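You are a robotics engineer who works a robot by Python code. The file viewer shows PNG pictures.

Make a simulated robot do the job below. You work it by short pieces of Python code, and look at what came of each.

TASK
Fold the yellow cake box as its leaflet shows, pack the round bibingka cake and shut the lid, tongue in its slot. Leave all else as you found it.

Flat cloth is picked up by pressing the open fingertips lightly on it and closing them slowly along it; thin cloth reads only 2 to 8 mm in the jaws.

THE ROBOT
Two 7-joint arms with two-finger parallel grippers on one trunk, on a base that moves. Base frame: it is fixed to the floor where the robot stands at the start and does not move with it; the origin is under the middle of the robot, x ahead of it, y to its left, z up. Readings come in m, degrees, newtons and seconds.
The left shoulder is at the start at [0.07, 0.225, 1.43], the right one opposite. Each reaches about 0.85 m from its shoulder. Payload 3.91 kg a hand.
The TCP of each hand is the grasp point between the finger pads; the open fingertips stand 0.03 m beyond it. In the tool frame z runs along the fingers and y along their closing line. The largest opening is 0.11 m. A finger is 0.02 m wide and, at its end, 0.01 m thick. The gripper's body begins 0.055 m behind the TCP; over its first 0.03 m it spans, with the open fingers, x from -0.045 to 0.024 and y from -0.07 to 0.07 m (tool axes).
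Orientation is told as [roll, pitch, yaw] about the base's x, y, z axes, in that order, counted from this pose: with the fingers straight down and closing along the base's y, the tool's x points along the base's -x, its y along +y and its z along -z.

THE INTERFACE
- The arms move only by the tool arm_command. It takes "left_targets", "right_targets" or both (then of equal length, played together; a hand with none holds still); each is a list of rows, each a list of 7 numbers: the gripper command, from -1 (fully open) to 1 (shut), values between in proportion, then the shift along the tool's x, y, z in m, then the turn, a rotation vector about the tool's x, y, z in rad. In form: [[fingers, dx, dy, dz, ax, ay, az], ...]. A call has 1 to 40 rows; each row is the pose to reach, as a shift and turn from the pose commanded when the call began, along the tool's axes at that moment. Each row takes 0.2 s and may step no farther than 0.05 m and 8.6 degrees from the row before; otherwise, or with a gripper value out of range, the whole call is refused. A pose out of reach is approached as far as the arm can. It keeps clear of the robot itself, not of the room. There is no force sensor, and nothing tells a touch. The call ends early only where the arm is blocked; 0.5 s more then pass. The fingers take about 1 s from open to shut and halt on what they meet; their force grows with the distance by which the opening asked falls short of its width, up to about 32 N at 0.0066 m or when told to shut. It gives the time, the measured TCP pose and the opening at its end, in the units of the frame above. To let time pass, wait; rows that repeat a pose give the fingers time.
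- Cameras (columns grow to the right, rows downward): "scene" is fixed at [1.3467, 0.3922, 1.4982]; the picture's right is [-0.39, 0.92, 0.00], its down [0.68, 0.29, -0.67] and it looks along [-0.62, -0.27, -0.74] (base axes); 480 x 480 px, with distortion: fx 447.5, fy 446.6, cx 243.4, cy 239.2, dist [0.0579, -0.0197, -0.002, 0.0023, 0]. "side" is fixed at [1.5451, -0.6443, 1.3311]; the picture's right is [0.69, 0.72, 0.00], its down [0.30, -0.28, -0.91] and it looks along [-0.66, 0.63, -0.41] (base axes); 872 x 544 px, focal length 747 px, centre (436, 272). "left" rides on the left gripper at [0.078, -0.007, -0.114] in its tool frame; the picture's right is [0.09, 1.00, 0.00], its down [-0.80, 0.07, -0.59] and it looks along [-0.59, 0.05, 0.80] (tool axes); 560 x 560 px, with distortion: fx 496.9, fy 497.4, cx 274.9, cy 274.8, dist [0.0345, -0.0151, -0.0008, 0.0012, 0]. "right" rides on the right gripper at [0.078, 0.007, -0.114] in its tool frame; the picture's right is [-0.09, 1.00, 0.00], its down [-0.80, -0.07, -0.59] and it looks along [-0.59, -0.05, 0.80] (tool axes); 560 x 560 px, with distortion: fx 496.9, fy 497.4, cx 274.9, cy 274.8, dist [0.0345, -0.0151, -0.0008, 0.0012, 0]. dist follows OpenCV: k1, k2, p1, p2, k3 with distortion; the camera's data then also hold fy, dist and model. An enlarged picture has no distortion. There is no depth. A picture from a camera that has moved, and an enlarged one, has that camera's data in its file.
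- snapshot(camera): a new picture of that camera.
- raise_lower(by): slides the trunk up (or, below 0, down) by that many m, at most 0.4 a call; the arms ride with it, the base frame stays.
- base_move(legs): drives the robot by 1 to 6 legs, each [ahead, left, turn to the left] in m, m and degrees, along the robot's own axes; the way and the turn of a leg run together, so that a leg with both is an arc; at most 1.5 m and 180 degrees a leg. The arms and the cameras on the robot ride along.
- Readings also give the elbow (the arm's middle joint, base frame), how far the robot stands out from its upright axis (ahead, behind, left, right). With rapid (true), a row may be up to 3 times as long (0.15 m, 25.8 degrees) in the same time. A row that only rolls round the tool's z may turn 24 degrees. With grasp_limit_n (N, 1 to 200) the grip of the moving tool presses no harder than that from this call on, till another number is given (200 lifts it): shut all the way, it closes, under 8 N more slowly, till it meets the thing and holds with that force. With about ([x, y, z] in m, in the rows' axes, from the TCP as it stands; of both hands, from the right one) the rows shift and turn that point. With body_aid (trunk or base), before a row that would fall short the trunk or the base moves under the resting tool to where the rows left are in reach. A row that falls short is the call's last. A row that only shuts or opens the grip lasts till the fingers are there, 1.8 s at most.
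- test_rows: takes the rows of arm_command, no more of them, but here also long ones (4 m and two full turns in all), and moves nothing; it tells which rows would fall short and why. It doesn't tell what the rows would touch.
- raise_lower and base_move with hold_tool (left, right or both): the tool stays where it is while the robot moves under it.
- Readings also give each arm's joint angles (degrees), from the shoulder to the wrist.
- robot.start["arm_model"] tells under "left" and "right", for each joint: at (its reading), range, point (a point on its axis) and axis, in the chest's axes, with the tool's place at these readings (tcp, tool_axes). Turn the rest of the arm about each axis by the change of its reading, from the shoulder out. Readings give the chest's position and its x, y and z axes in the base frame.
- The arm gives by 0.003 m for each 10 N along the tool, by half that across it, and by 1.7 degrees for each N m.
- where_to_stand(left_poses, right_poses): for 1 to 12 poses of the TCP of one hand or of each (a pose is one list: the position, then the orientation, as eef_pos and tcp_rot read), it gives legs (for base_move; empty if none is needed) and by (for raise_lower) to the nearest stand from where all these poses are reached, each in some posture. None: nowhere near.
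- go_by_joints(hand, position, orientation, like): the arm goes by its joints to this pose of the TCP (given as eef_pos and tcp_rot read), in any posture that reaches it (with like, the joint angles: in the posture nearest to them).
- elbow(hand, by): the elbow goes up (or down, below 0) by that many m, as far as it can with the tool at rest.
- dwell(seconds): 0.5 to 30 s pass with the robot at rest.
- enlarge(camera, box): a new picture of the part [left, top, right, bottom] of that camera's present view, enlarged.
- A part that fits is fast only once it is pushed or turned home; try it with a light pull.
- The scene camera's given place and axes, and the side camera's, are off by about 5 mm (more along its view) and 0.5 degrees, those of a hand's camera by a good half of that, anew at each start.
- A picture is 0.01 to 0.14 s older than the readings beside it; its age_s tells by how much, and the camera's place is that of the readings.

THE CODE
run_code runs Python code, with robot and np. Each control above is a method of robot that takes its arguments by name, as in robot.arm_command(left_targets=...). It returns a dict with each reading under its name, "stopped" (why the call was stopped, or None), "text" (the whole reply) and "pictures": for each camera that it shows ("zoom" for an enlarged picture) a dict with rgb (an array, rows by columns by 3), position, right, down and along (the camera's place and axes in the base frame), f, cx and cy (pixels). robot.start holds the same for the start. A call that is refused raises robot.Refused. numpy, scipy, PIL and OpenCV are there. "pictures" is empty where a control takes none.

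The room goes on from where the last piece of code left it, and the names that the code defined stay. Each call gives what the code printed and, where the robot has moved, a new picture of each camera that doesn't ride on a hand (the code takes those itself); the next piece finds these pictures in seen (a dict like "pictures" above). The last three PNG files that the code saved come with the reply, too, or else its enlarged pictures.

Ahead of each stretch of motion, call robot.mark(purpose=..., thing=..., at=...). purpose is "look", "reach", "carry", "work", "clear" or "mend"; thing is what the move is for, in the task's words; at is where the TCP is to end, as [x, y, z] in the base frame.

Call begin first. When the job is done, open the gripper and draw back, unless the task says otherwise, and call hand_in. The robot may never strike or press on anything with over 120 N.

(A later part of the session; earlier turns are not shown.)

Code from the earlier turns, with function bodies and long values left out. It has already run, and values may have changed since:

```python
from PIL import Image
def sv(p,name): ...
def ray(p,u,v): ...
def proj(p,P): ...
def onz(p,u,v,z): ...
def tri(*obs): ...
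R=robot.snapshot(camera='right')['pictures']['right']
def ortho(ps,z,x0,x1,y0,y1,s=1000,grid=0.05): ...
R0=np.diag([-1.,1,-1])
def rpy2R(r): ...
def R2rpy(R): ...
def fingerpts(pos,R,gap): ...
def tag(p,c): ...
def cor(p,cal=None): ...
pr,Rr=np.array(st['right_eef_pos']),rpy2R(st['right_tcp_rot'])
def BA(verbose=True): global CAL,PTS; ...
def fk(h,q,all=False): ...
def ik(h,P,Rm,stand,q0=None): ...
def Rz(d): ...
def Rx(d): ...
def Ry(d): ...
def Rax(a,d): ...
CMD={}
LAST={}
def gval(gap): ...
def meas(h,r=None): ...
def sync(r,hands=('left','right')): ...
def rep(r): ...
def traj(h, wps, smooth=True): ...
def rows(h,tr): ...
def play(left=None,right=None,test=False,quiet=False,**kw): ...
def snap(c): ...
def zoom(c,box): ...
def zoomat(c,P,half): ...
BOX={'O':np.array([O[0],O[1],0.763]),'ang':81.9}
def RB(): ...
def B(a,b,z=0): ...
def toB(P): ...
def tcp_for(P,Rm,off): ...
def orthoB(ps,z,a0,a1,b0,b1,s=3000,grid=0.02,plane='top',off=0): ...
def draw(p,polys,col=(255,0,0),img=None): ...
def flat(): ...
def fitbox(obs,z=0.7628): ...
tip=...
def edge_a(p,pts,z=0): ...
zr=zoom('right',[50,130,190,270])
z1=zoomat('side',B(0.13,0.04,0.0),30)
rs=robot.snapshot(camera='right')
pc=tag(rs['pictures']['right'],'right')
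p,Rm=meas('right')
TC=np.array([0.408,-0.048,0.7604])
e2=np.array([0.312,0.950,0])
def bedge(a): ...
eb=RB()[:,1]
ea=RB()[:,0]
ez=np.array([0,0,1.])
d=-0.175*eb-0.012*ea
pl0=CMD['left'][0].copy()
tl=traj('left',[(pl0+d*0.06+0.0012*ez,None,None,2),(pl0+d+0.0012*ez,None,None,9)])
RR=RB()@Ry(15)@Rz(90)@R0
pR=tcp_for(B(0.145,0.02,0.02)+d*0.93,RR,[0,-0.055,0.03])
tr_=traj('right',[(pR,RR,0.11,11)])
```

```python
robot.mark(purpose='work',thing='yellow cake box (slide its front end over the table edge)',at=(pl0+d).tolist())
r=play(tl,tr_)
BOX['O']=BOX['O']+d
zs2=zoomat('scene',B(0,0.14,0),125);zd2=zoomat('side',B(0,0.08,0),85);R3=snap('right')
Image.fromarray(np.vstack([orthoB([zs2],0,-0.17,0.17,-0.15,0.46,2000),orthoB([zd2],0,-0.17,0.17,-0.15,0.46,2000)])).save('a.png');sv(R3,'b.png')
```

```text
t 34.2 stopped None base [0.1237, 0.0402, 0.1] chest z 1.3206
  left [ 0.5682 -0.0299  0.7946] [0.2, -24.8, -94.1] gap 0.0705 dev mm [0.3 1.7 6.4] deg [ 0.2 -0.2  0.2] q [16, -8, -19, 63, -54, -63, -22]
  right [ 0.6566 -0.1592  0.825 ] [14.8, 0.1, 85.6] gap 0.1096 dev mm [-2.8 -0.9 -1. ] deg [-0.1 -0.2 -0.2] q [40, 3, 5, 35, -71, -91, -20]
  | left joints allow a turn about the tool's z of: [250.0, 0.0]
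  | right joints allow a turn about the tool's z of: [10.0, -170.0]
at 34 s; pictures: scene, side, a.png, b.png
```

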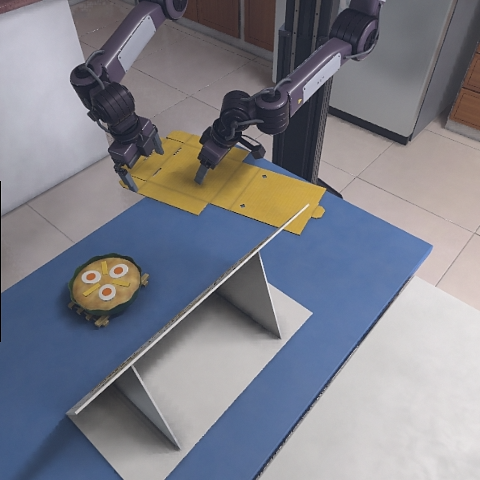

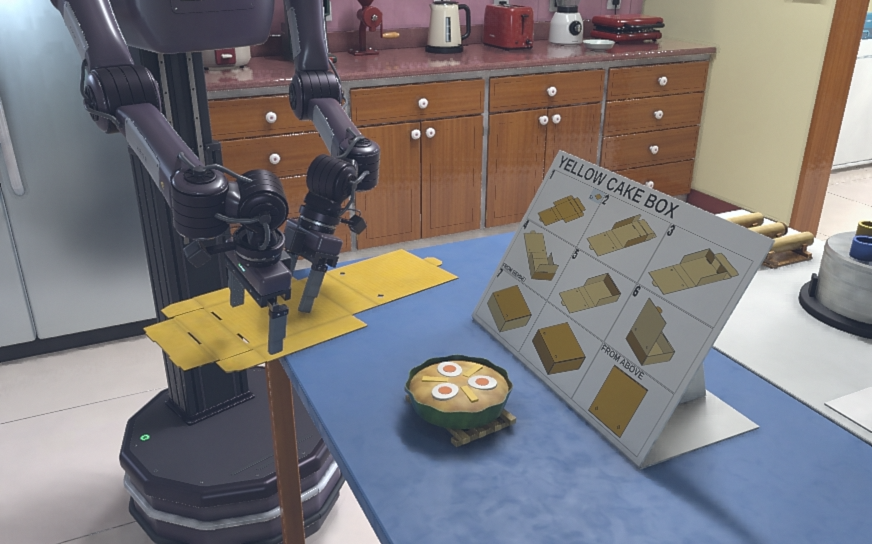

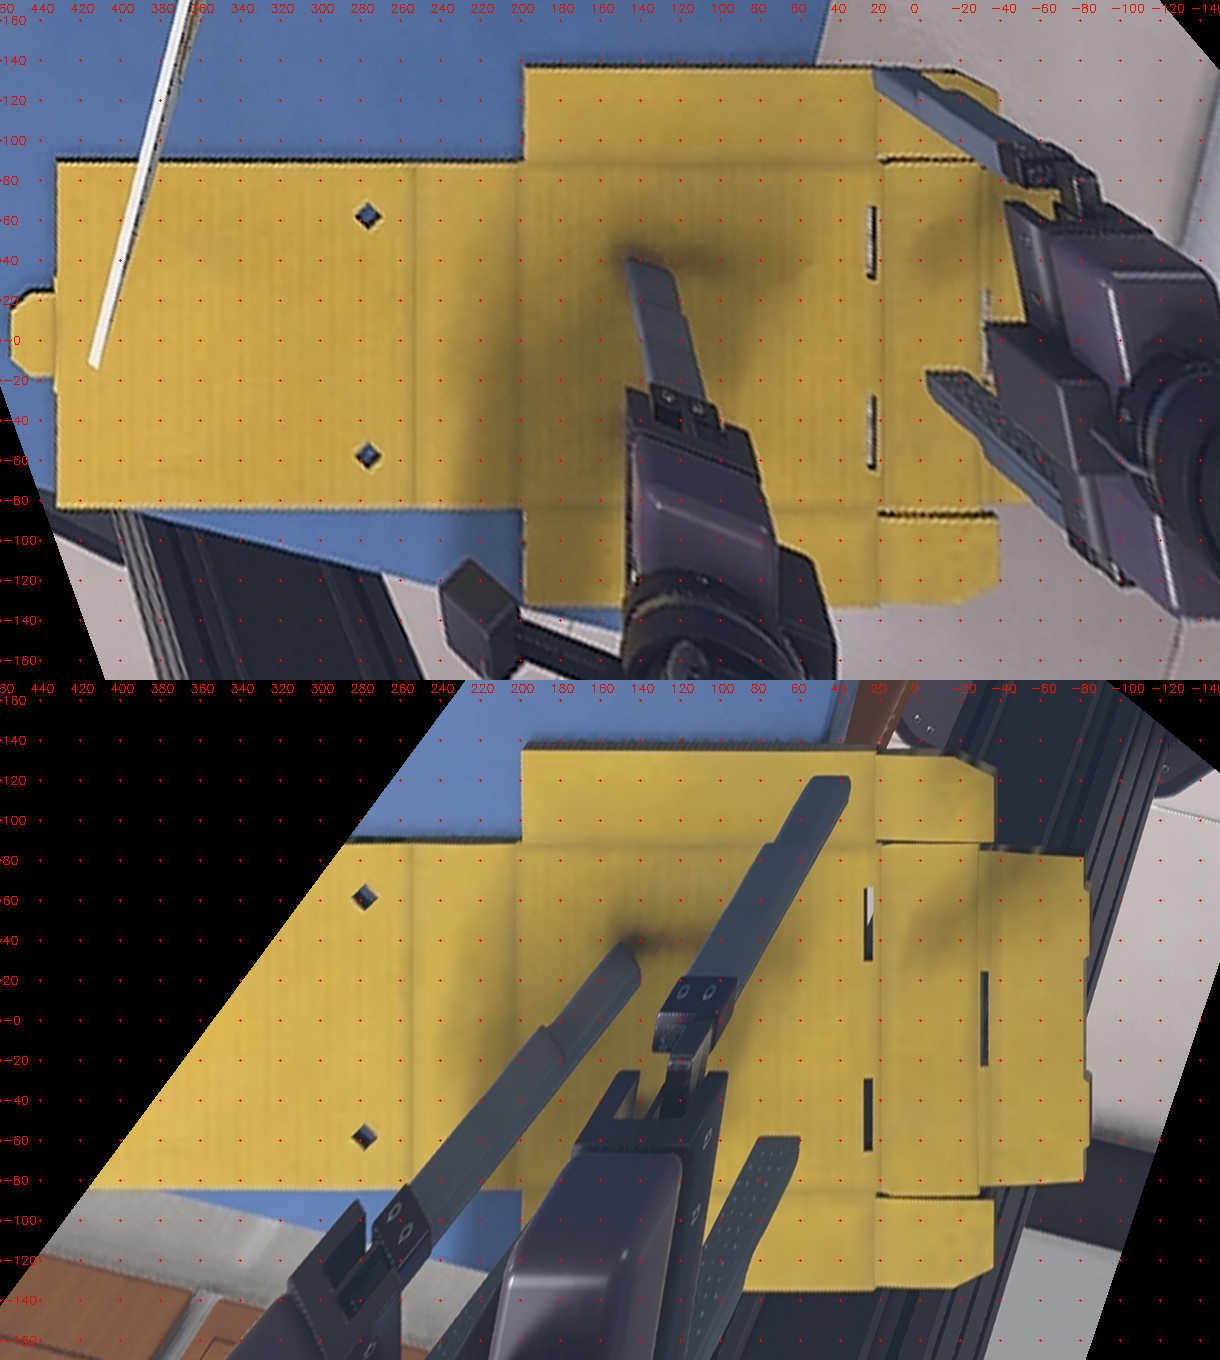

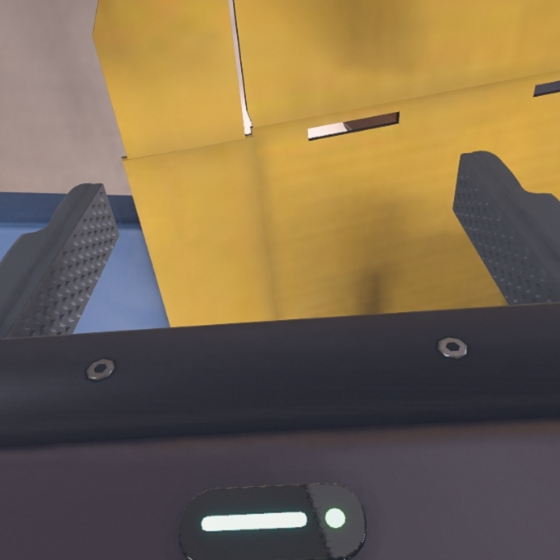

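```python
BOX['O']=BOX['O']+0.022*eb+0.001*ea
x=fitbox([(R3,(93,33),(0.132,-0.0395)),(R3,(122,158),(0.133,0)),(R3,(309,140),(0.0655,0.006)),(R3,(399,123),(0.0295,0.006)),(R3,(535,96),(-0.0295,0.006))]);print(BOX)
print('table side b',toB(onz(cor(R3),60,193,0.745)),toB(onz(cor(R3),60,226,0.760)), bedge(0.145))
def padpose(a,b,z,lean,s=-1,gap=0.11,yaw=90):
    Rm=RB()@Ry(lean)@Rz(yaw)@R0
    return tcp_for(B(a,b,z),Rm,[0,s*gap/2,0.03]),Rm
offR=np.array([-0.0018,0,0])
bb=0.003
W=[(0.138,0.0,15,2),(0.1325,-0.019,15,3),(0.128,-0.017,15,2),(0.1262,-0.0055,15,2),(0.122,0.0058,15,2),(0.115,0.0156,15,2),(0.1075,0.023,10,2),(0.098,0.027,5,1),(0.089,0.028,1,1),(0.076,0.028,0,3),(0.076,0.028,0,1),(0.108,0.03,0,4)]
wp=[]
for a,z,ln,n in W:
    P,Rm=padpose(a,bb,z,ln);wp.append((P-offR,Rm,0.11,n))
tr_=traj('right',wp)
tl=traj('left',[(CMD['left'][0]-0.0015*ez,None,None,2)])
t=play(tl,tr_,test=True)
if 'every row' in t['text']:
    robot.mark(purpose='work',thing='far side wall of the yellow cake box',at=wp[-3][0].tolist())
    r=play(tl,tr_[:11]);print(tip('right',-1))
    z1=zoomat('side',B(0.09,0.04,0.0),55);sv(z1,'a.png');sv(snap('right'),'b.png')
```

```text
fit [ 0.5631 -0.1606 85.7976] [ 0.7 -0.4 -0.3  0.2 -0.2  0.1  0.2 -0.  -0.3  0.2]
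{'O': array([ 0.5595, -0.1613,  0.7628]), 'ang': np.float64(85.82056838620737)}
table side b [ 0.1644  0.0167 -0.0178] [ 0.1653  0.0229 -0.0028] 0.02607610221150119
TEST every row is in reach
t 36.8 stopped None base [0.1238, 0.0402, 0.1] chest z 1.3208
  left [ 0.5672 -0.0324  0.7948] [-0.1, -24.9, -94.7] gap 0.0704 dev mm [-0.7 -0.8  8.1] deg [ 0.1  0.1 -0.6] q [16, -8, -19, 63, -54, -63, -22]
  right [ 0.6383 -0.1664  0.8113] [14.7, 0.1, 85.4] gap 0.1099 dev mm [ 0.4 -2.5 -0.5] deg [-0.1 -0.3 -0.4] q [36, 3, 7, 40, -74, -92, -19]
  | left joints allow a turn about the tool's z of: [250.0, 0.0]
  | right joints allow a turn about the tool's z of: [10.0, -170.0]
[0.1245 0.0003 0.0055]
at 37 s; pictures: scene, side, a.png, b.png
```

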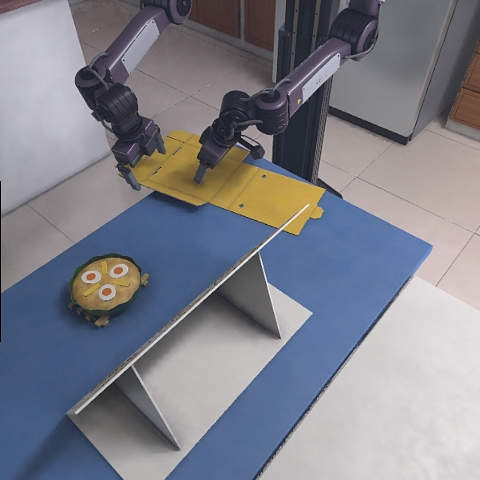

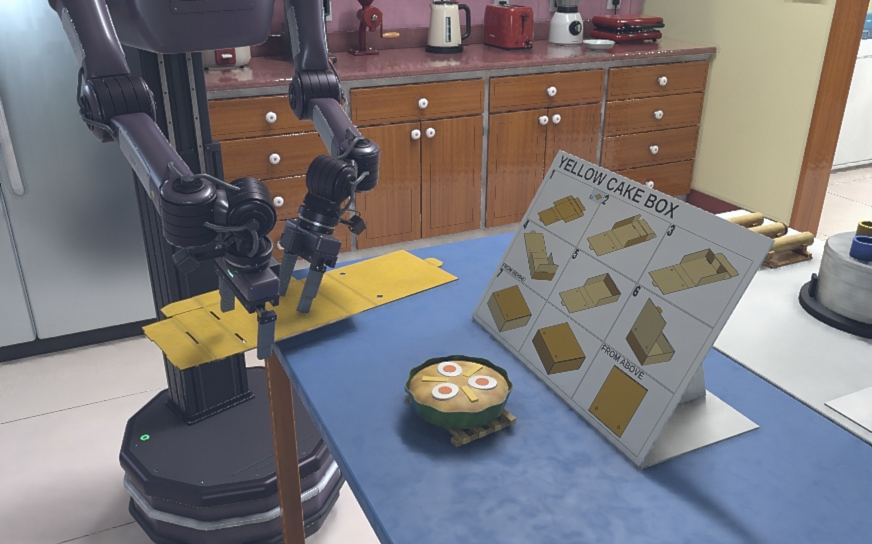

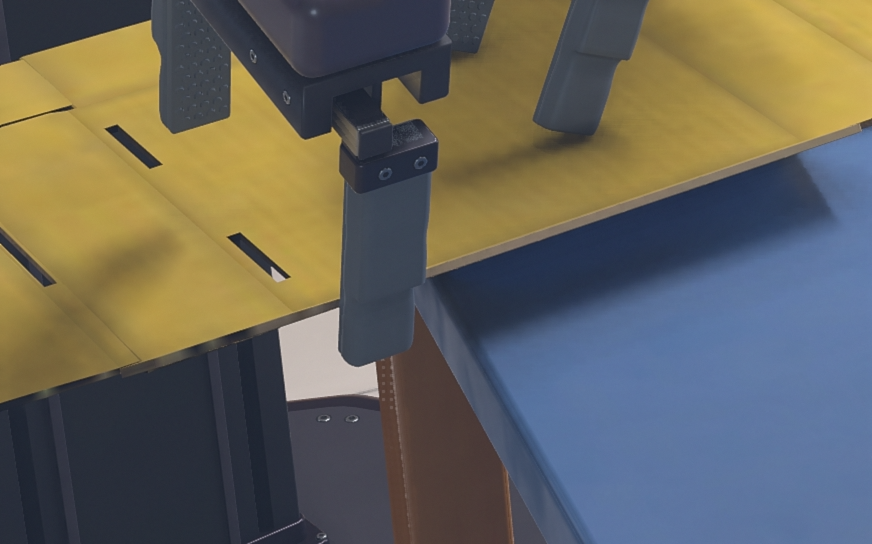

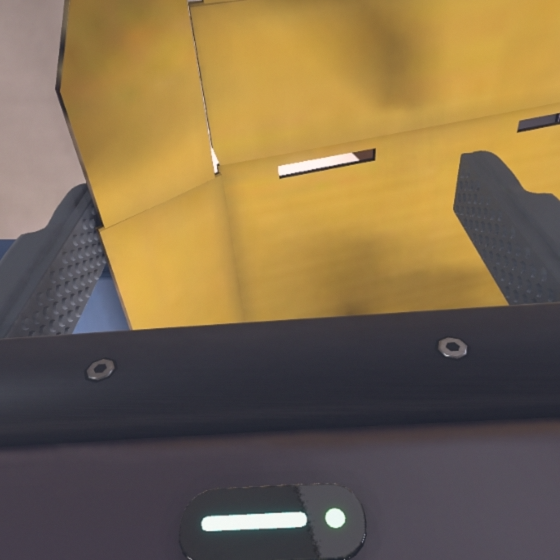

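```python
R4=snap('right')
x=fitbox([(R4,(279,178),(0.0655,0.006)),(R4,(375,159),(0.0295,0.006)),(R4,(519,132),(-0.0295,0.006)),(R4,(191,4),(0.0875,-0.0515))])
zd3=zoomat('side',B(0,0.14,0),105)
Image.fromarray(orthoB([zd3],0,-0.17,0.17,-0.15,0.46,2000)).save('a.png')
```

```text
fit [ 0.5615 -0.1612 84.8863] [-0.2  0.3  0.1  0.5 -0.6  0.2  0.7 -0.9]
at 37 s; pictures: a.png
```

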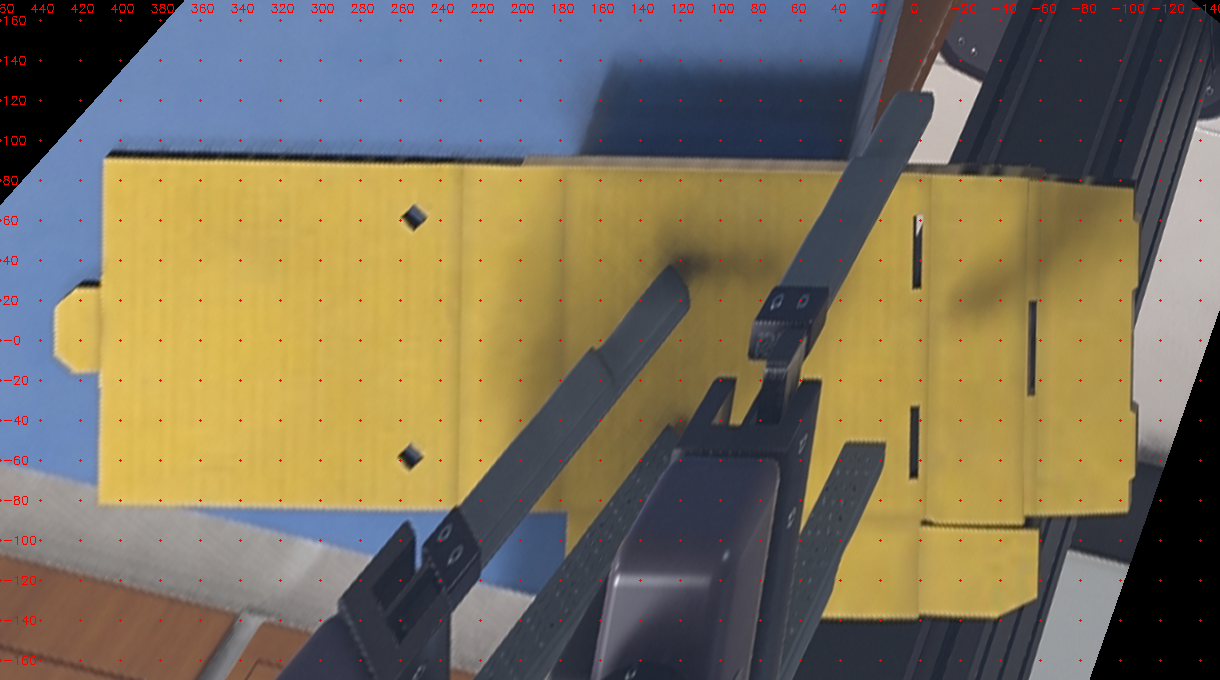

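```python
BOX['O']=np.array([0.5612,-0.1612,0.7628]);BOX['ang']=84.8
W=[(0.113,0.0156,14,2),(0.1055,0.023,10,2),(0.096,0.027,5,1),(0.087,0.028,1,1),(0.074,0.028,0,3),(0.074,0.028,0,1)]
wp=[]
for a,z,ln,n in W:
    P,Rm=padpose(a,0.006,z,ln);wp.append((P-offR,Rm,0.11,n))
r=play(right=traj('right',wp));print(tip('right',-1))
Ra_=snap('right');za=zoomat('side',B(0.07,0.06,0.0),65)
P,Rm=padpose(0.108,0.006,0.034,0)
r=play(right=traj('right',[(P-offR,Rm,0.11,4)]));print(tip('right',-1))
Rb_=snap('right');zb=zoomat('side',B(0.07,0.06,0.0),65)
Image.fromarray(np.hstack([Ra_['rgb'],Rb_['rgb']])).save('b.png');Image.fromarray(np.vstack([za['rgb'],zb['rgb']])).save('a.png')
```

```text
t 38.9 stopped None base [0.1238, 0.0402, 0.1] chest z 1.3204
  left [ 0.5672 -0.0325  0.7948] [-0.1, -24.9, -94.7] gap 0.0704 dev mm [-0.7 -0.9  8.1] deg [ 0.1  0.1 -0.6] q [16, -8, -19, 63, -54, -63, -23]
  right [ 0.582  -0.1588  0.8212] [-0.5, 0.0, 84.4] gap 0.1099 dev mm [-0.5 -1.9  0.4] deg [-0.  -0.5 -0.4] q [9, 1, 7, 82, -68, -91, -23]
  | right joints allow a turn about the tool's z of: [320.0, -160.0]
[0.0757 0.0039 0.0289]
t 40.1 stopped None base [0.1237, 0.0402, 0.1] chest z 1.3204
  left [ 0.5672 -0.0325  0.7948] [0.0, -24.9, -94.8] gap 0.0704 dev mm [-0.7 -0.9  8.1] deg [ 0.1 -0.  -0.6] q [16, -8, -19, 62, -54, -63, -23]
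  right [ 0.6142 -0.161   0.8273] [-0.2, 0.1, 84.6] gap 0.1096 dev mm [-2.1 -1.   0.5] deg [-0.1 -0.2 -0.2] q [15, 2, 6, 75, -66, -90, -25]
  | right joints allow a turn about the tool's z of: [310.0, -170.0]
[0.1077 0.0048 0.0347]
at 40 s; pictures: scene, side, b.png, a.png
```

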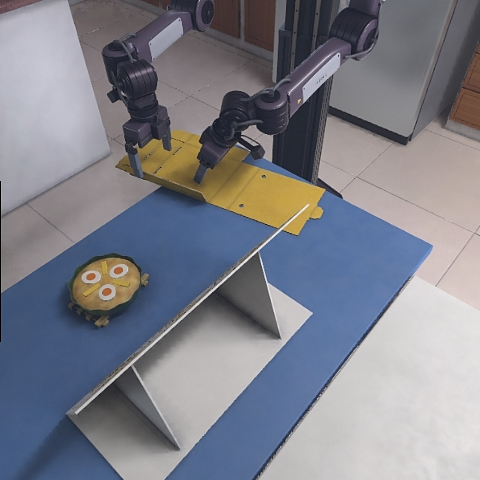

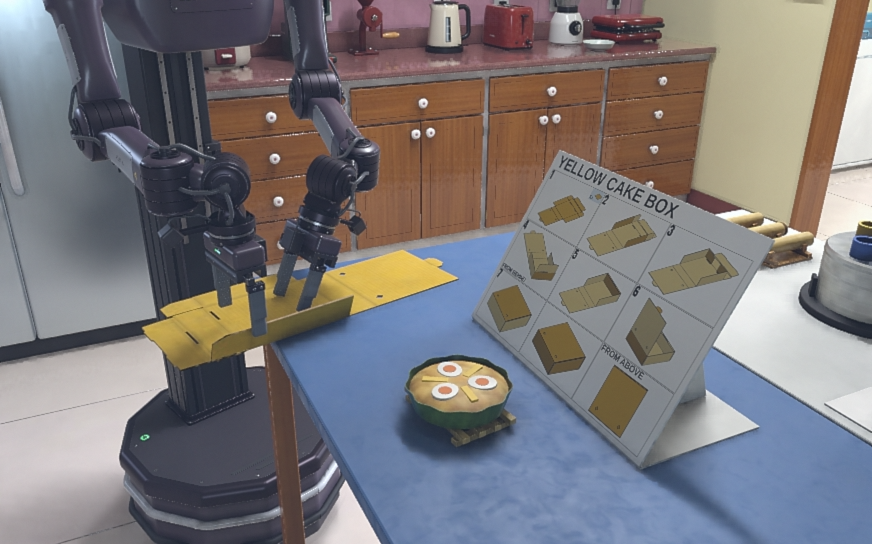

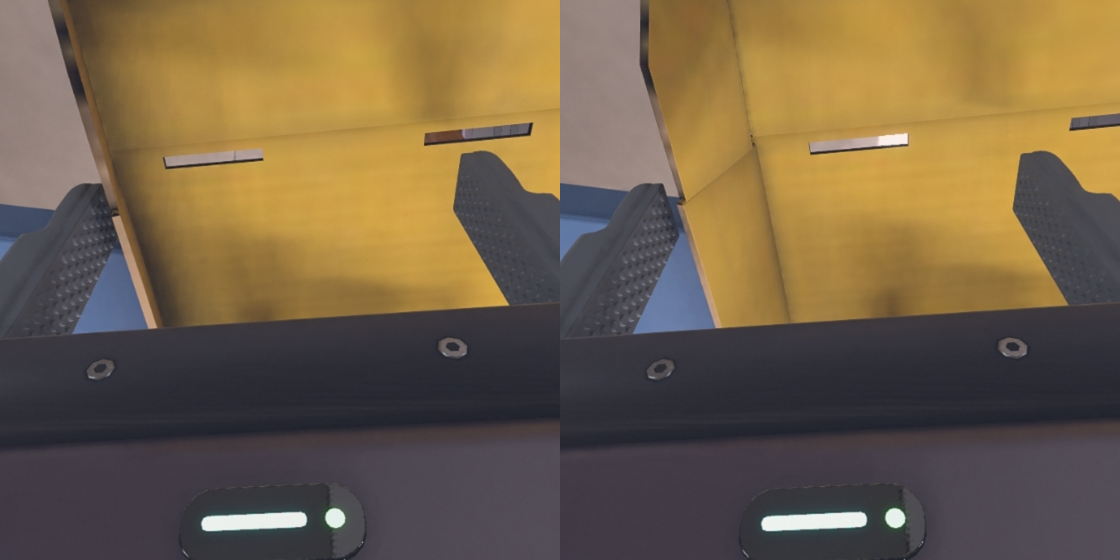

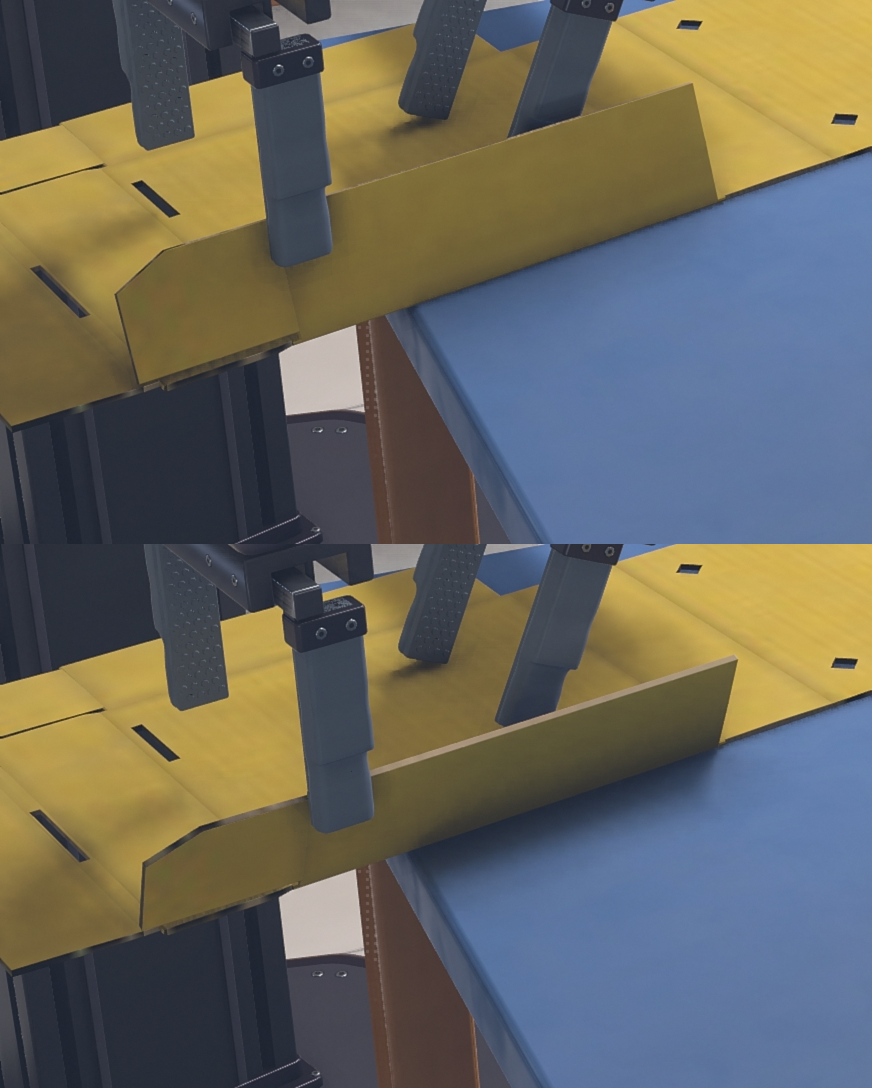

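```python
def onplane(p,uv,axis,val):
    o,d=ray(cor(p),*uv);o=toB(o);d=RB().T@d;return o+d*(val-o[axis])/d[axis]
for nm,p,top,bot in [('held',za,(692,84),(718,199)),('free',zb,(737,114),(719,199))]:
    Pb=onplane(p,bot,2,-0.001);Pt=onplane(p,top,1,Pb[1]);v=Pt-Pb;print(nm,Pb,Pt,np.degrees(np.arctan2(v[2],v[0])),np.hypot(v[0],v[2]))
for nm,p,top,s1,s2 in [('held',Ra_,(120,214),(165,168),(263,160)),('free',Rb_,(125,202),(250,154),(348,145))]:
    s=onplane(p,s1,2,0);Pt=onplane(p,top,1,s[1]-0.006);print(nm,s,onplane(p,s2,2,0),Pt,np.degrees(np.arctan2(Pt[2],Pt[0]-s[0]-0.021)),np.hypot(Pt[2],Pt[0]-s[0]-0.021))
print(onplane(Rb_,(193,137),2,0))
```

```text
held [ 0.0822  0.1754 -0.001 ] [0.0671 0.1754 0.0433] 108.85612859741074 0.04676159501234961
free [ 0.0824  0.1757 -0.001 ] [0.0987 0.1757 0.0423] 69.38104597547404 0.04629950836199613
held [0.065  0.0054 0.    ] [0.0283 0.0056 0.    ] [ 0.0687 -0.0006  0.0445] 111.27155499399801 0.04777090032313712
free [0.065  0.0055 0.    ] [0.0285 0.0053 0.    ] [ 0.1004 -0.0005  0.0428] 71.3917071932075 0.04514824197925524
[ 0.085  -0.0029  0.    ]
at 40 s; pictures: none, as the robot has not moved
```

```python
def padpath(W,b,s=-1,gap=0.11,yaw=90):
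    wp=[]
    for w in W:
        a,z,ln,n=w[:4];P,Rm=padpose(a,w[4] if len(w)>4 else b,z,ln,s,gap,yaw);wp.append((P-offR,Rm,gap,n))
    return wp
r=play(right=traj('right',padpath([(0.078,0.028,0,3),(0.063,0.0235,0,3),(0.063,0.0235,0,1)],0.012)));print(tip('right',-1))
Ra_=snap('right');za=zoomat('side',B(0.07,0.06,0.0),65)
r=play(right=traj('right',padpath([(0.099,0.04,0,4)],0.012)));print(tip('right',-1))
Rb_=snap('right');zb=zoomat('side',B(0.07,0.06,0.0),65)
Image.fromarray(np.hstack([Ra_['rgb'],Rb_['rgb']])).save('b.png');Image.fromarray(np.vstack([za['rgb'],zb['rgb']])).save('a.png')
```

```text
t 41.8 stopped None base [0.1238, 0.0402, 0.1] chest z 1.3204
  left [ 0.5672 -0.0327  0.7948] [0.0, -24.9, -94.8] gap 0.0704 dev mm [-0.7 -1.1  8.1] deg [ 0.1 -0.  -0.6] q [16, -8, -19, 62, -54, -63, -23]
  right [ 0.5722 -0.1528  0.8185] [-0.6, -0.1, 84.7] gap 0.11 dev mm [ 0.1 -2.8  2.2] deg [ 0.  -0.6 -0.1] q [7, 0, 6, 84, -68, -90, -23]
  | right joints allow a turn about the tool's z of: [320.0, -160.0]
[0.0655 0.0093 0.0263]
t 43.2 stopped None base [0.1237, 0.0402, 0.1] chest z 1.3204
  left [ 0.5672 -0.0327  0.7948] [0.0, -25.2, -94.7] gap 0.0704 dev mm [-0.7 -1.1  8.1] deg [-0.2  0.  -0.5] q [16, -8, -19, 62, -54, -63, -23]
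  right [ 0.6065 -0.1534  0.832 ] [0.1, -0.1, 84.9] gap 0.1099 dev mm [-1.4 -0.2 -0.8] deg [0.1 0.1 0.1] q [14, -1, 8, 78, -67, -93, -26]
  | right joints allow a turn about the tool's z of: [320.0, -160.0]
[0.0993 0.012  0.0391]
at 43 s; pictures: scene, side, b.png, a.png
```

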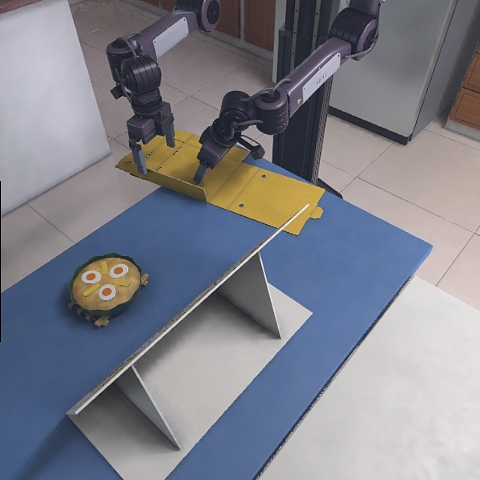

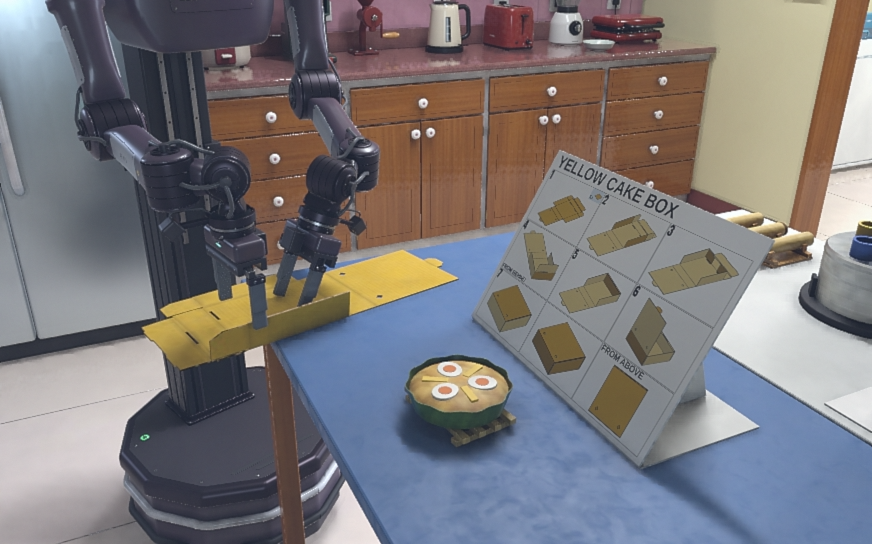

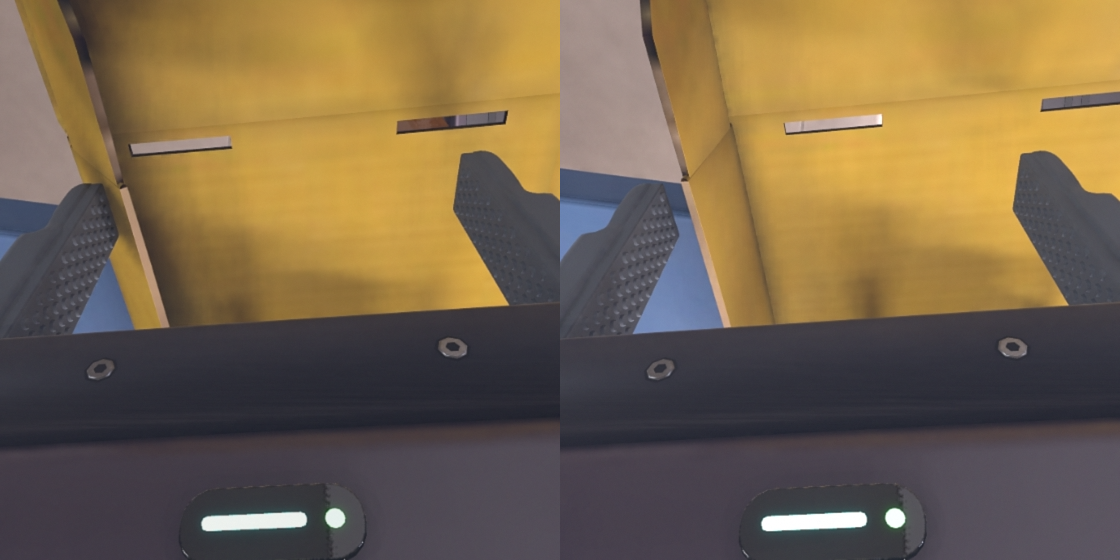

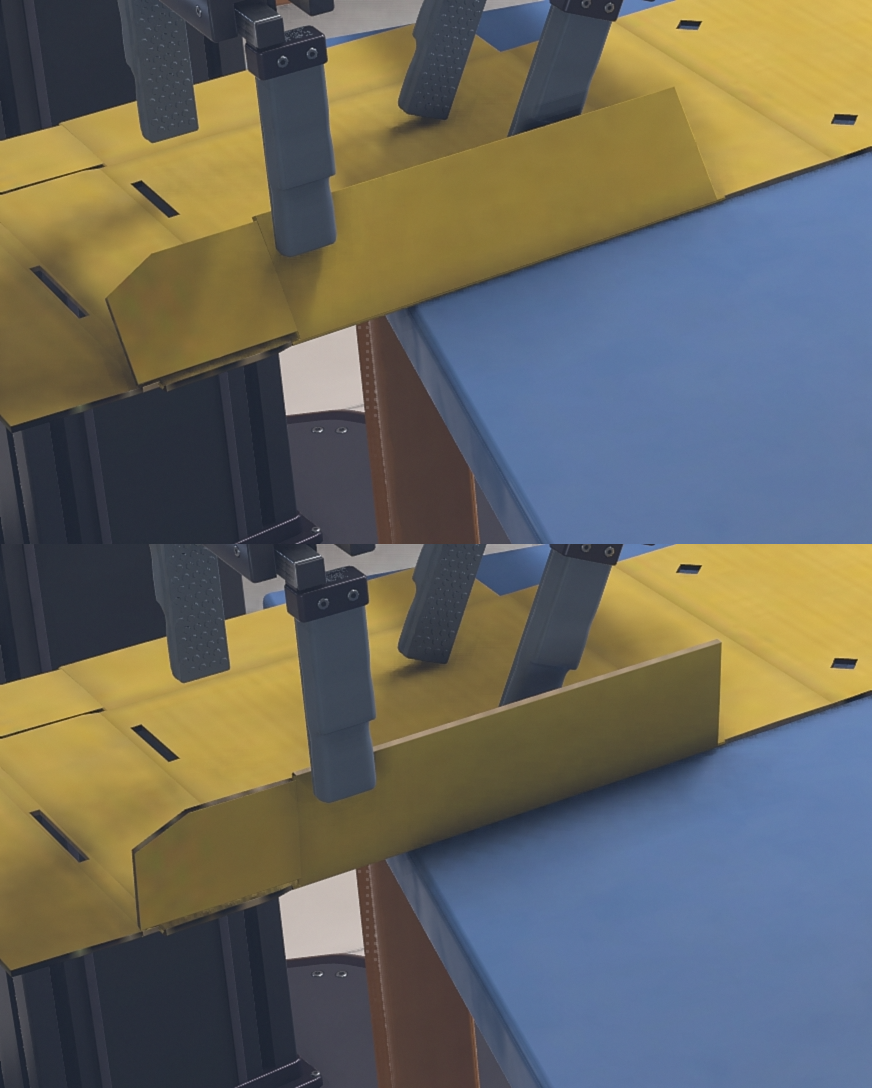

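```python
for nm,p,top,bot in [('held',za,(675,87),(718,199)),('free',zb,(721,98),(719,199))]:
    Pb=onplane(p,bot,2,-0.001);Pt=onplane(p,top,1,Pb[1]);v=Pt-Pb;print(nm,Pb,Pt,np.degrees(np.arctan2(v[2],v[0])),np.hypot(v[0],v[2]))
for nm,p,top,s1,s2 in [('held',Ra_,(127,187),(131,157),(232,149)),('free',Rb_,(129,180),(226,135),(322,126))]:
    s=onplane(p,s1,2,0);Pt=onplane(p,top,1,s[1]-0.006);print(nm,s,onplane(p,s2,2,0),Pt,np.degrees(np.arctan2(Pt[2],Pt[0]-s[0]-0.020)),np.hypot(Pt[2],Pt[0]-s[0]-0.020))
p,Rm=meas('right');print(proj(cor(zb),[p+Rm@np.array([sx*0.0096,sy*0.055,0.03]) for sx,sy in[(1,1),(-1,1),(1,-1)]]),'seen (182,137),(230,126),(314,251)')
p,Rm=meas('left');print(proj(cor(zb),[p+Rm@np.array([sx*0.0096,sy*0.035,0.03]) for sx,sy in[(1,-1),(-1,-1)]]),'seen (447,118),(408,112)')
```

```text
held [ 0.0822  0.1754 -0.001 ] [0.054  0.1754 0.037 ] 126.54678527170154 0.04734473212843802
free [ 0.0824  0.1757 -0.001 ] [0.0876 0.1757 0.0449] 83.54560608753282 0.046201290957542905
held [0.0634 0.0053 0.    ] [0.0269 0.0054 0.    ] [ 0.0538 -0.0007  0.0371] 128.51142257374963 0.04745854287421461
free [0.0657 0.0044 0.    ] [0.0293 0.0043 0.    ] [ 0.0906 -0.0016  0.0462] 83.89365080902955 0.04643341726026813
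[[189.5801 145.9042]
 [237.2854 131.7838]
 [321.5193 256.7658]] seen (182,137),(230,126),(314,251)
[[450.1792 121.735 ]
 [410.3725 115.4586]] seen (447,118),(408,112)
at 43 s; pictures: none, as the robot has not moved
```

```python
print(tip('left',1,0.0096),tip('left',-1,0.0096),bedge(-0.145))
P,Rm=padpose(0.095,0.012,0.060,0)
wp=[(P-offR,Rm,0.11,2)]
P,Rm=padpose(0.05,0.014,0.064,-3);wp.append((P-offR,Rm,0.11,2))
offR=np.array([-0.001,0,0.0005])
wp+=padpath([(-0.135,0.025,-14,5),(-0.1385,0.0,-15,2),(-0.1335,-0.019,-15,2),(-0.1275,-0.017,-15,2),(-0.1255,-0.0055,-15,2),(-0.121,0.0058,-15,2),(-0.114,0.0156,-14,2),(-0.106,0.023,-10,2),(-0.096,0.027,-5,1),(-0.087,0.028,-1,1),(-0.075,0.027,0,2),(-0.0615,0.023,0,3)],0.018,s=1)
tr_=traj('right',wp)
t=play(right=tr_,test=True)
if 'every row' in t['text']:
    robot.mark(purpose='reach',thing='near side wall of the yellow cake box',at=tr_[12][0].tolist())
    r=play(right=tr_[:13]);print(tip('right',1))
    Ra_=snap('right');sv(draw(Ra_,flat()),'b.png')
```

```text
[0.0296 0.1247 0.0008] [-0.0408  0.1241  0.0008] 0.09473916990292555
TEST every row is in reach
t 46.8 stopped None base [0.1238, 0.0402, 0.1] chest z 1.3213
  left [ 0.5671 -0.034   0.7944] [0.0, -25.0, -94.7] gap 0.0704 dev mm [-0.8 -2.4  7.7] deg [-0.  -0.  -0.5] q [16, -8, -19, 62, -54, -62, -23]
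  right [ 0.4748 -0.1372  0.7856] [-14.9, 0.0, 84.7] gap 0.1099 dev mm [-1.3 -1.9 -0.9] deg [ 0.   0.1 -0.1] q [-9, 36, -33, 107, -31, -64, -11]
  | right joints allow a turn about the tool's z of: [170.0, -240.0]
[-0.1336  0.0161 -0.0203]
Traceback (most recent call last):
  File "code34", line 12, in <module>
    Ra_=snap('right');sv(draw(Ra_,flat()),'b.png')
                      ~~^^^^^^^^^^^^^^^^^^^^^^^^^^
  File "code1", line 7, in sv
    Image.fromarray(np.asarray(p['rgb']).astype(np.uint8)).save(name)
                               ~^^^^^^^
IndexError: only integers, slices (`:`), ellipsis (`...`), numpy.newaxis (`None`) and integer or boolean arrays are valid indices
at 47 s; pictures: scene, side
```

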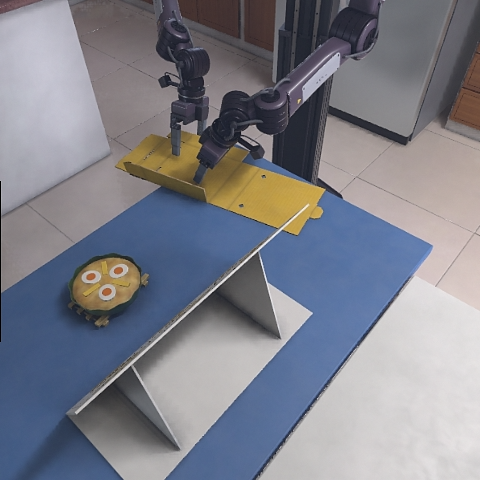

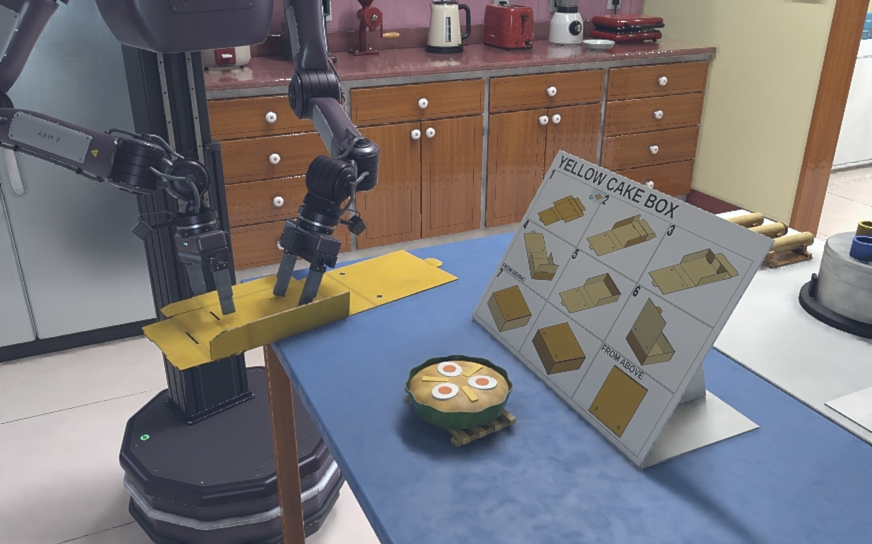

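```python
def si(img,name): Image.fromarray(np.ascontiguousarray(img)).save(name)
si(draw(Ra_,flat()),'b.png')
```

```text
at 47 s; pictures: b.png
```

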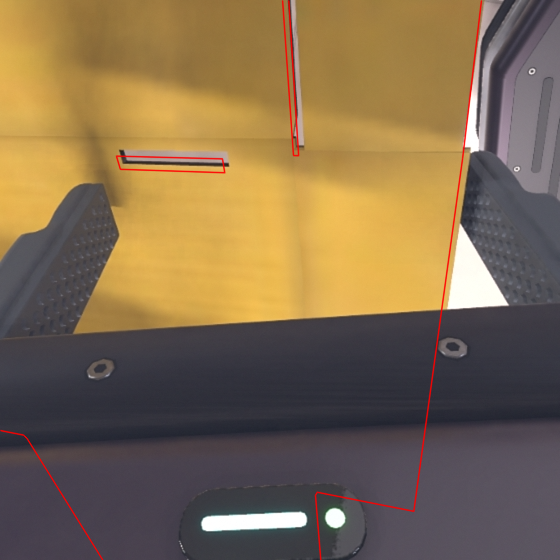

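```python
BOX['O']=BOX['O']-0.0013*ea-0.0015*eb
wp=padpath([(-0.1275,-0.017,-15,2),(-0.1255,-0.0055,-15,2),(-0.121,0.0058,-15,2),(-0.114,0.0156,-14,2),(-0.106,0.023,-10,2),(-0.096,0.027,-5,1),(-0.087,0.028,-1,1),(-0.075,0.027,0,2),(-0.0635,0.0235,0,3)],0.018,s=1)
robot.mark(purpose='work',thing='near side wall of the yellow cake box',at=wp[-1][0].tolist())
r=play(right=traj('right',wp));print(tip('right',1))
Ra_=snap('right');za=zoomat('side',B(-0.03,0.06,0.0),65)
si(draw(Ra_,flat()),'b.png');sv(za,'a.png')
```

```text
t 50.5 stopped None base [0.1237, 0.0402, 0.1] chest z 1.3202
  left [ 0.57   -0.0341  0.7945] [0.1, -25.3, -93.9] gap 0.0702 dev mm [ 2.1 -2.5  7.8] deg [-0.3 -0.1  0.3] q [16, -8, -19, 62, -53, -62, -22]
  right [ 0.5499 -0.1438  0.8135] [0.7, -0.1, 85.1] gap 0.11 dev mm [-4.1  0.1 -2.3] deg [0.2 0.7 0.3] q [4, -1, 7, 86, -69, -92, -22]
  | right joints allow a turn about the tool's z of: [320.0, -160.0]
[-0.0669  0.0176  0.0214]
at 51 s; pictures: scene, side, b.png, a.png
```

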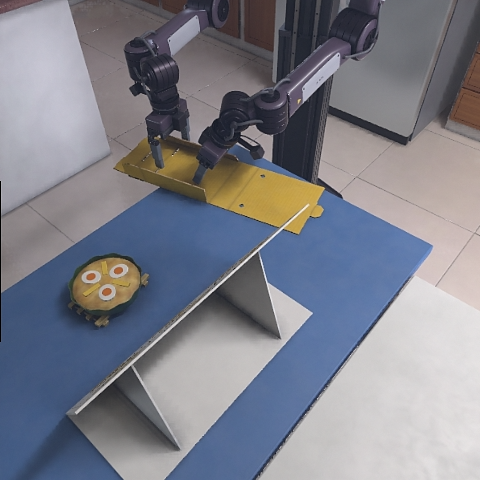

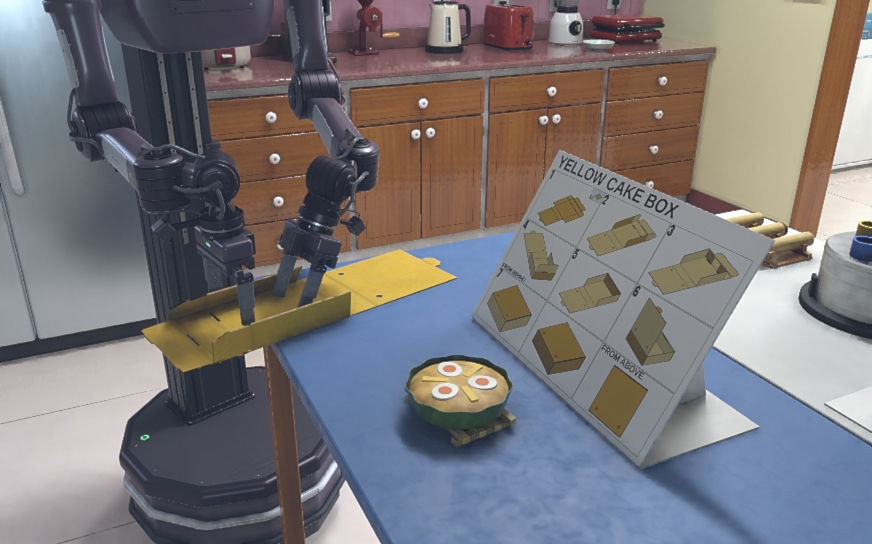

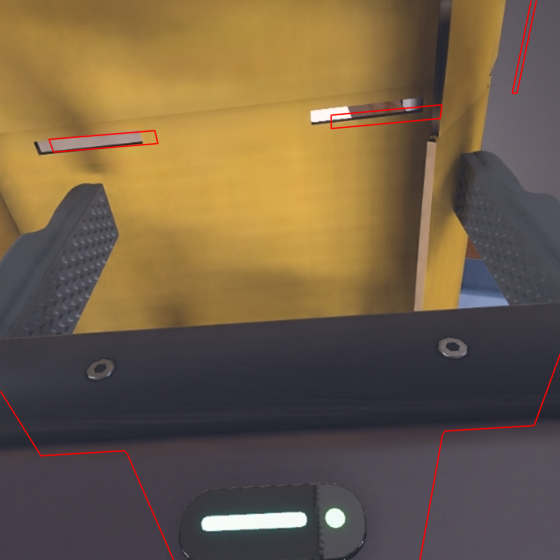

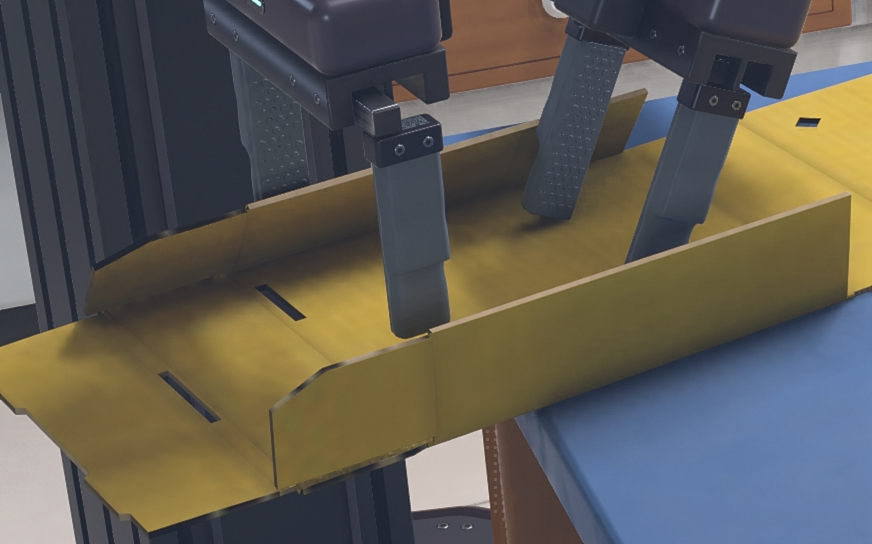

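```python
def fit2(p,uvF,uvN,set=True):
    x=fitbox([(p,uvF[0],(0.0655,0.006)),(p,uvF[1],(0.0295,0.006)),(p,uvN[0],(-0.0295,0.006)),(p,uvN[1],(-0.0655,0.006))])
    if set: BOX['O']=np.array([x[0],x[1],0.7628]);BOX['ang']=x[2]
    return x
fit2(Ra_,[(39,155),(142,145)],[(312,125),(424,114)])
ea=RB()[:,0];eb=RB()[:,1]
Pt=onplane(Ra_,(432,141),1,0);print(Pt,np.degrees(np.arctan2(Pt[2],-Pt[0]-0.0855)),np.hypot(Pt[2],Pt[0]+0.0855))
print(tip('right',1),tip('left',1,0.0096),tip('left',-1,0.0096))
```

```text
fit [ 0.5654 -0.1637 86.0644] [ 0.3  0.   0.2 -0.2 -0.7  0.4  0.2 -0.2]
[-0.0583  0.      0.0367] 126.58716230609606 0.0457056183570997
[-0.0722  0.0198  0.0214] [0.0309 0.1255 0.0005] [-0.0393  0.1254  0.0004]
at 51 s; pictures: none, as the robot has not moved
```

```python
def earpt(psi,r,side):
    # pad position (a) and finger centre (b) for a finger tangent to the ear; side=-1 near, +1 far
    ps=np.radians(psi);d=np.array([np.sin(ps),-np.cos(ps)]);n=np.array([-np.cos(ps),-np.sin(ps)])
    c=np.array([-0.088,0])+r*d+0.0012*n
    k=np.clip((psi-75)/30,0,1)
    return -side*(c[0]+0.0075*k),c[1]-0.0094
p=CMD['right'][0].copy()
wp=[(p+0.0035*ea,None,None,2)]
offR=np.array([-0.0015,-0.0005,0.0])
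W=[(-0.085,0.024,0,2,0.012),(-0.099,0.022,0,2,-0.01),(-0.097,0.02,0,2,-0.042)]
for psi,n in[(10,1),(35,2),(60,2),(85,2),(110,2),(135,3)]:
    a,b=earpt(psi,0.036,-1);W.append((a,0.02,0,n,b))
print(np.array(W))
wp+=padpath(W,0,s=1)
tr_=traj('right',wp)
t=play(right=tr_,test=True)
if 'every row' in t['text']:
    robot.mark(purpose='work',thing='near ear of the yellow cake box',at=wp[-1][0].tolist())
    r=play(right=tr_);print(tip('right',1))
    Ra_=snap('right');za=zoomat('side',B(-0.03,0.04,0.0),65)
    si(draw(Ra_,flat()),'b.png');sv(za,'a.png')
```

```text
[[-0.085   0.024   0.      2.      0.012 ]
 [-0.099   0.022   0.      2.     -0.01  ]
 [-0.097   0.02    0.      2.     -0.042 ]
 [-0.0829  0.02    0.      1.     -0.0451]
 [-0.0683  0.02    0.      2.     -0.0396]
 [-0.0574  0.02    0.      2.     -0.0284]
 [-0.0497  0.02    0.      2.     -0.0137]
 [-0.0463  0.02    0.      2.      0.0018]
 [-0.0542  0.02    0.      3.      0.0152]]
TEST every row is in reach
t 54.8 stopped None base [0.1238, 0.0402, 0.1] chest z 1.3194
  left [ 0.5703 -0.0344  0.7945] [0.1, -25.2, -94.0] gap 0.0701 dev mm [ 2.4 -2.8  7.8] deg [-0.2 -0.1  0.2] q [16, -8, -19, 63, -53, -62, -22]
  right [ 0.5655 -0.1489  0.8126] [-0.1, 0.1, 86.1] gap 0.1096 dev mm [-3.2 -0.8 -0.2] deg [-0.1 -0.1  0. ] q [5, 0, 4, 86, -59, -90, -32]
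  | right joints allow a turn about the tool's z of: [330.0, -160.0]
[-0.0557  0.0147  0.0197]
at 55 s; pictures: scene, side, b.png, a.png
```

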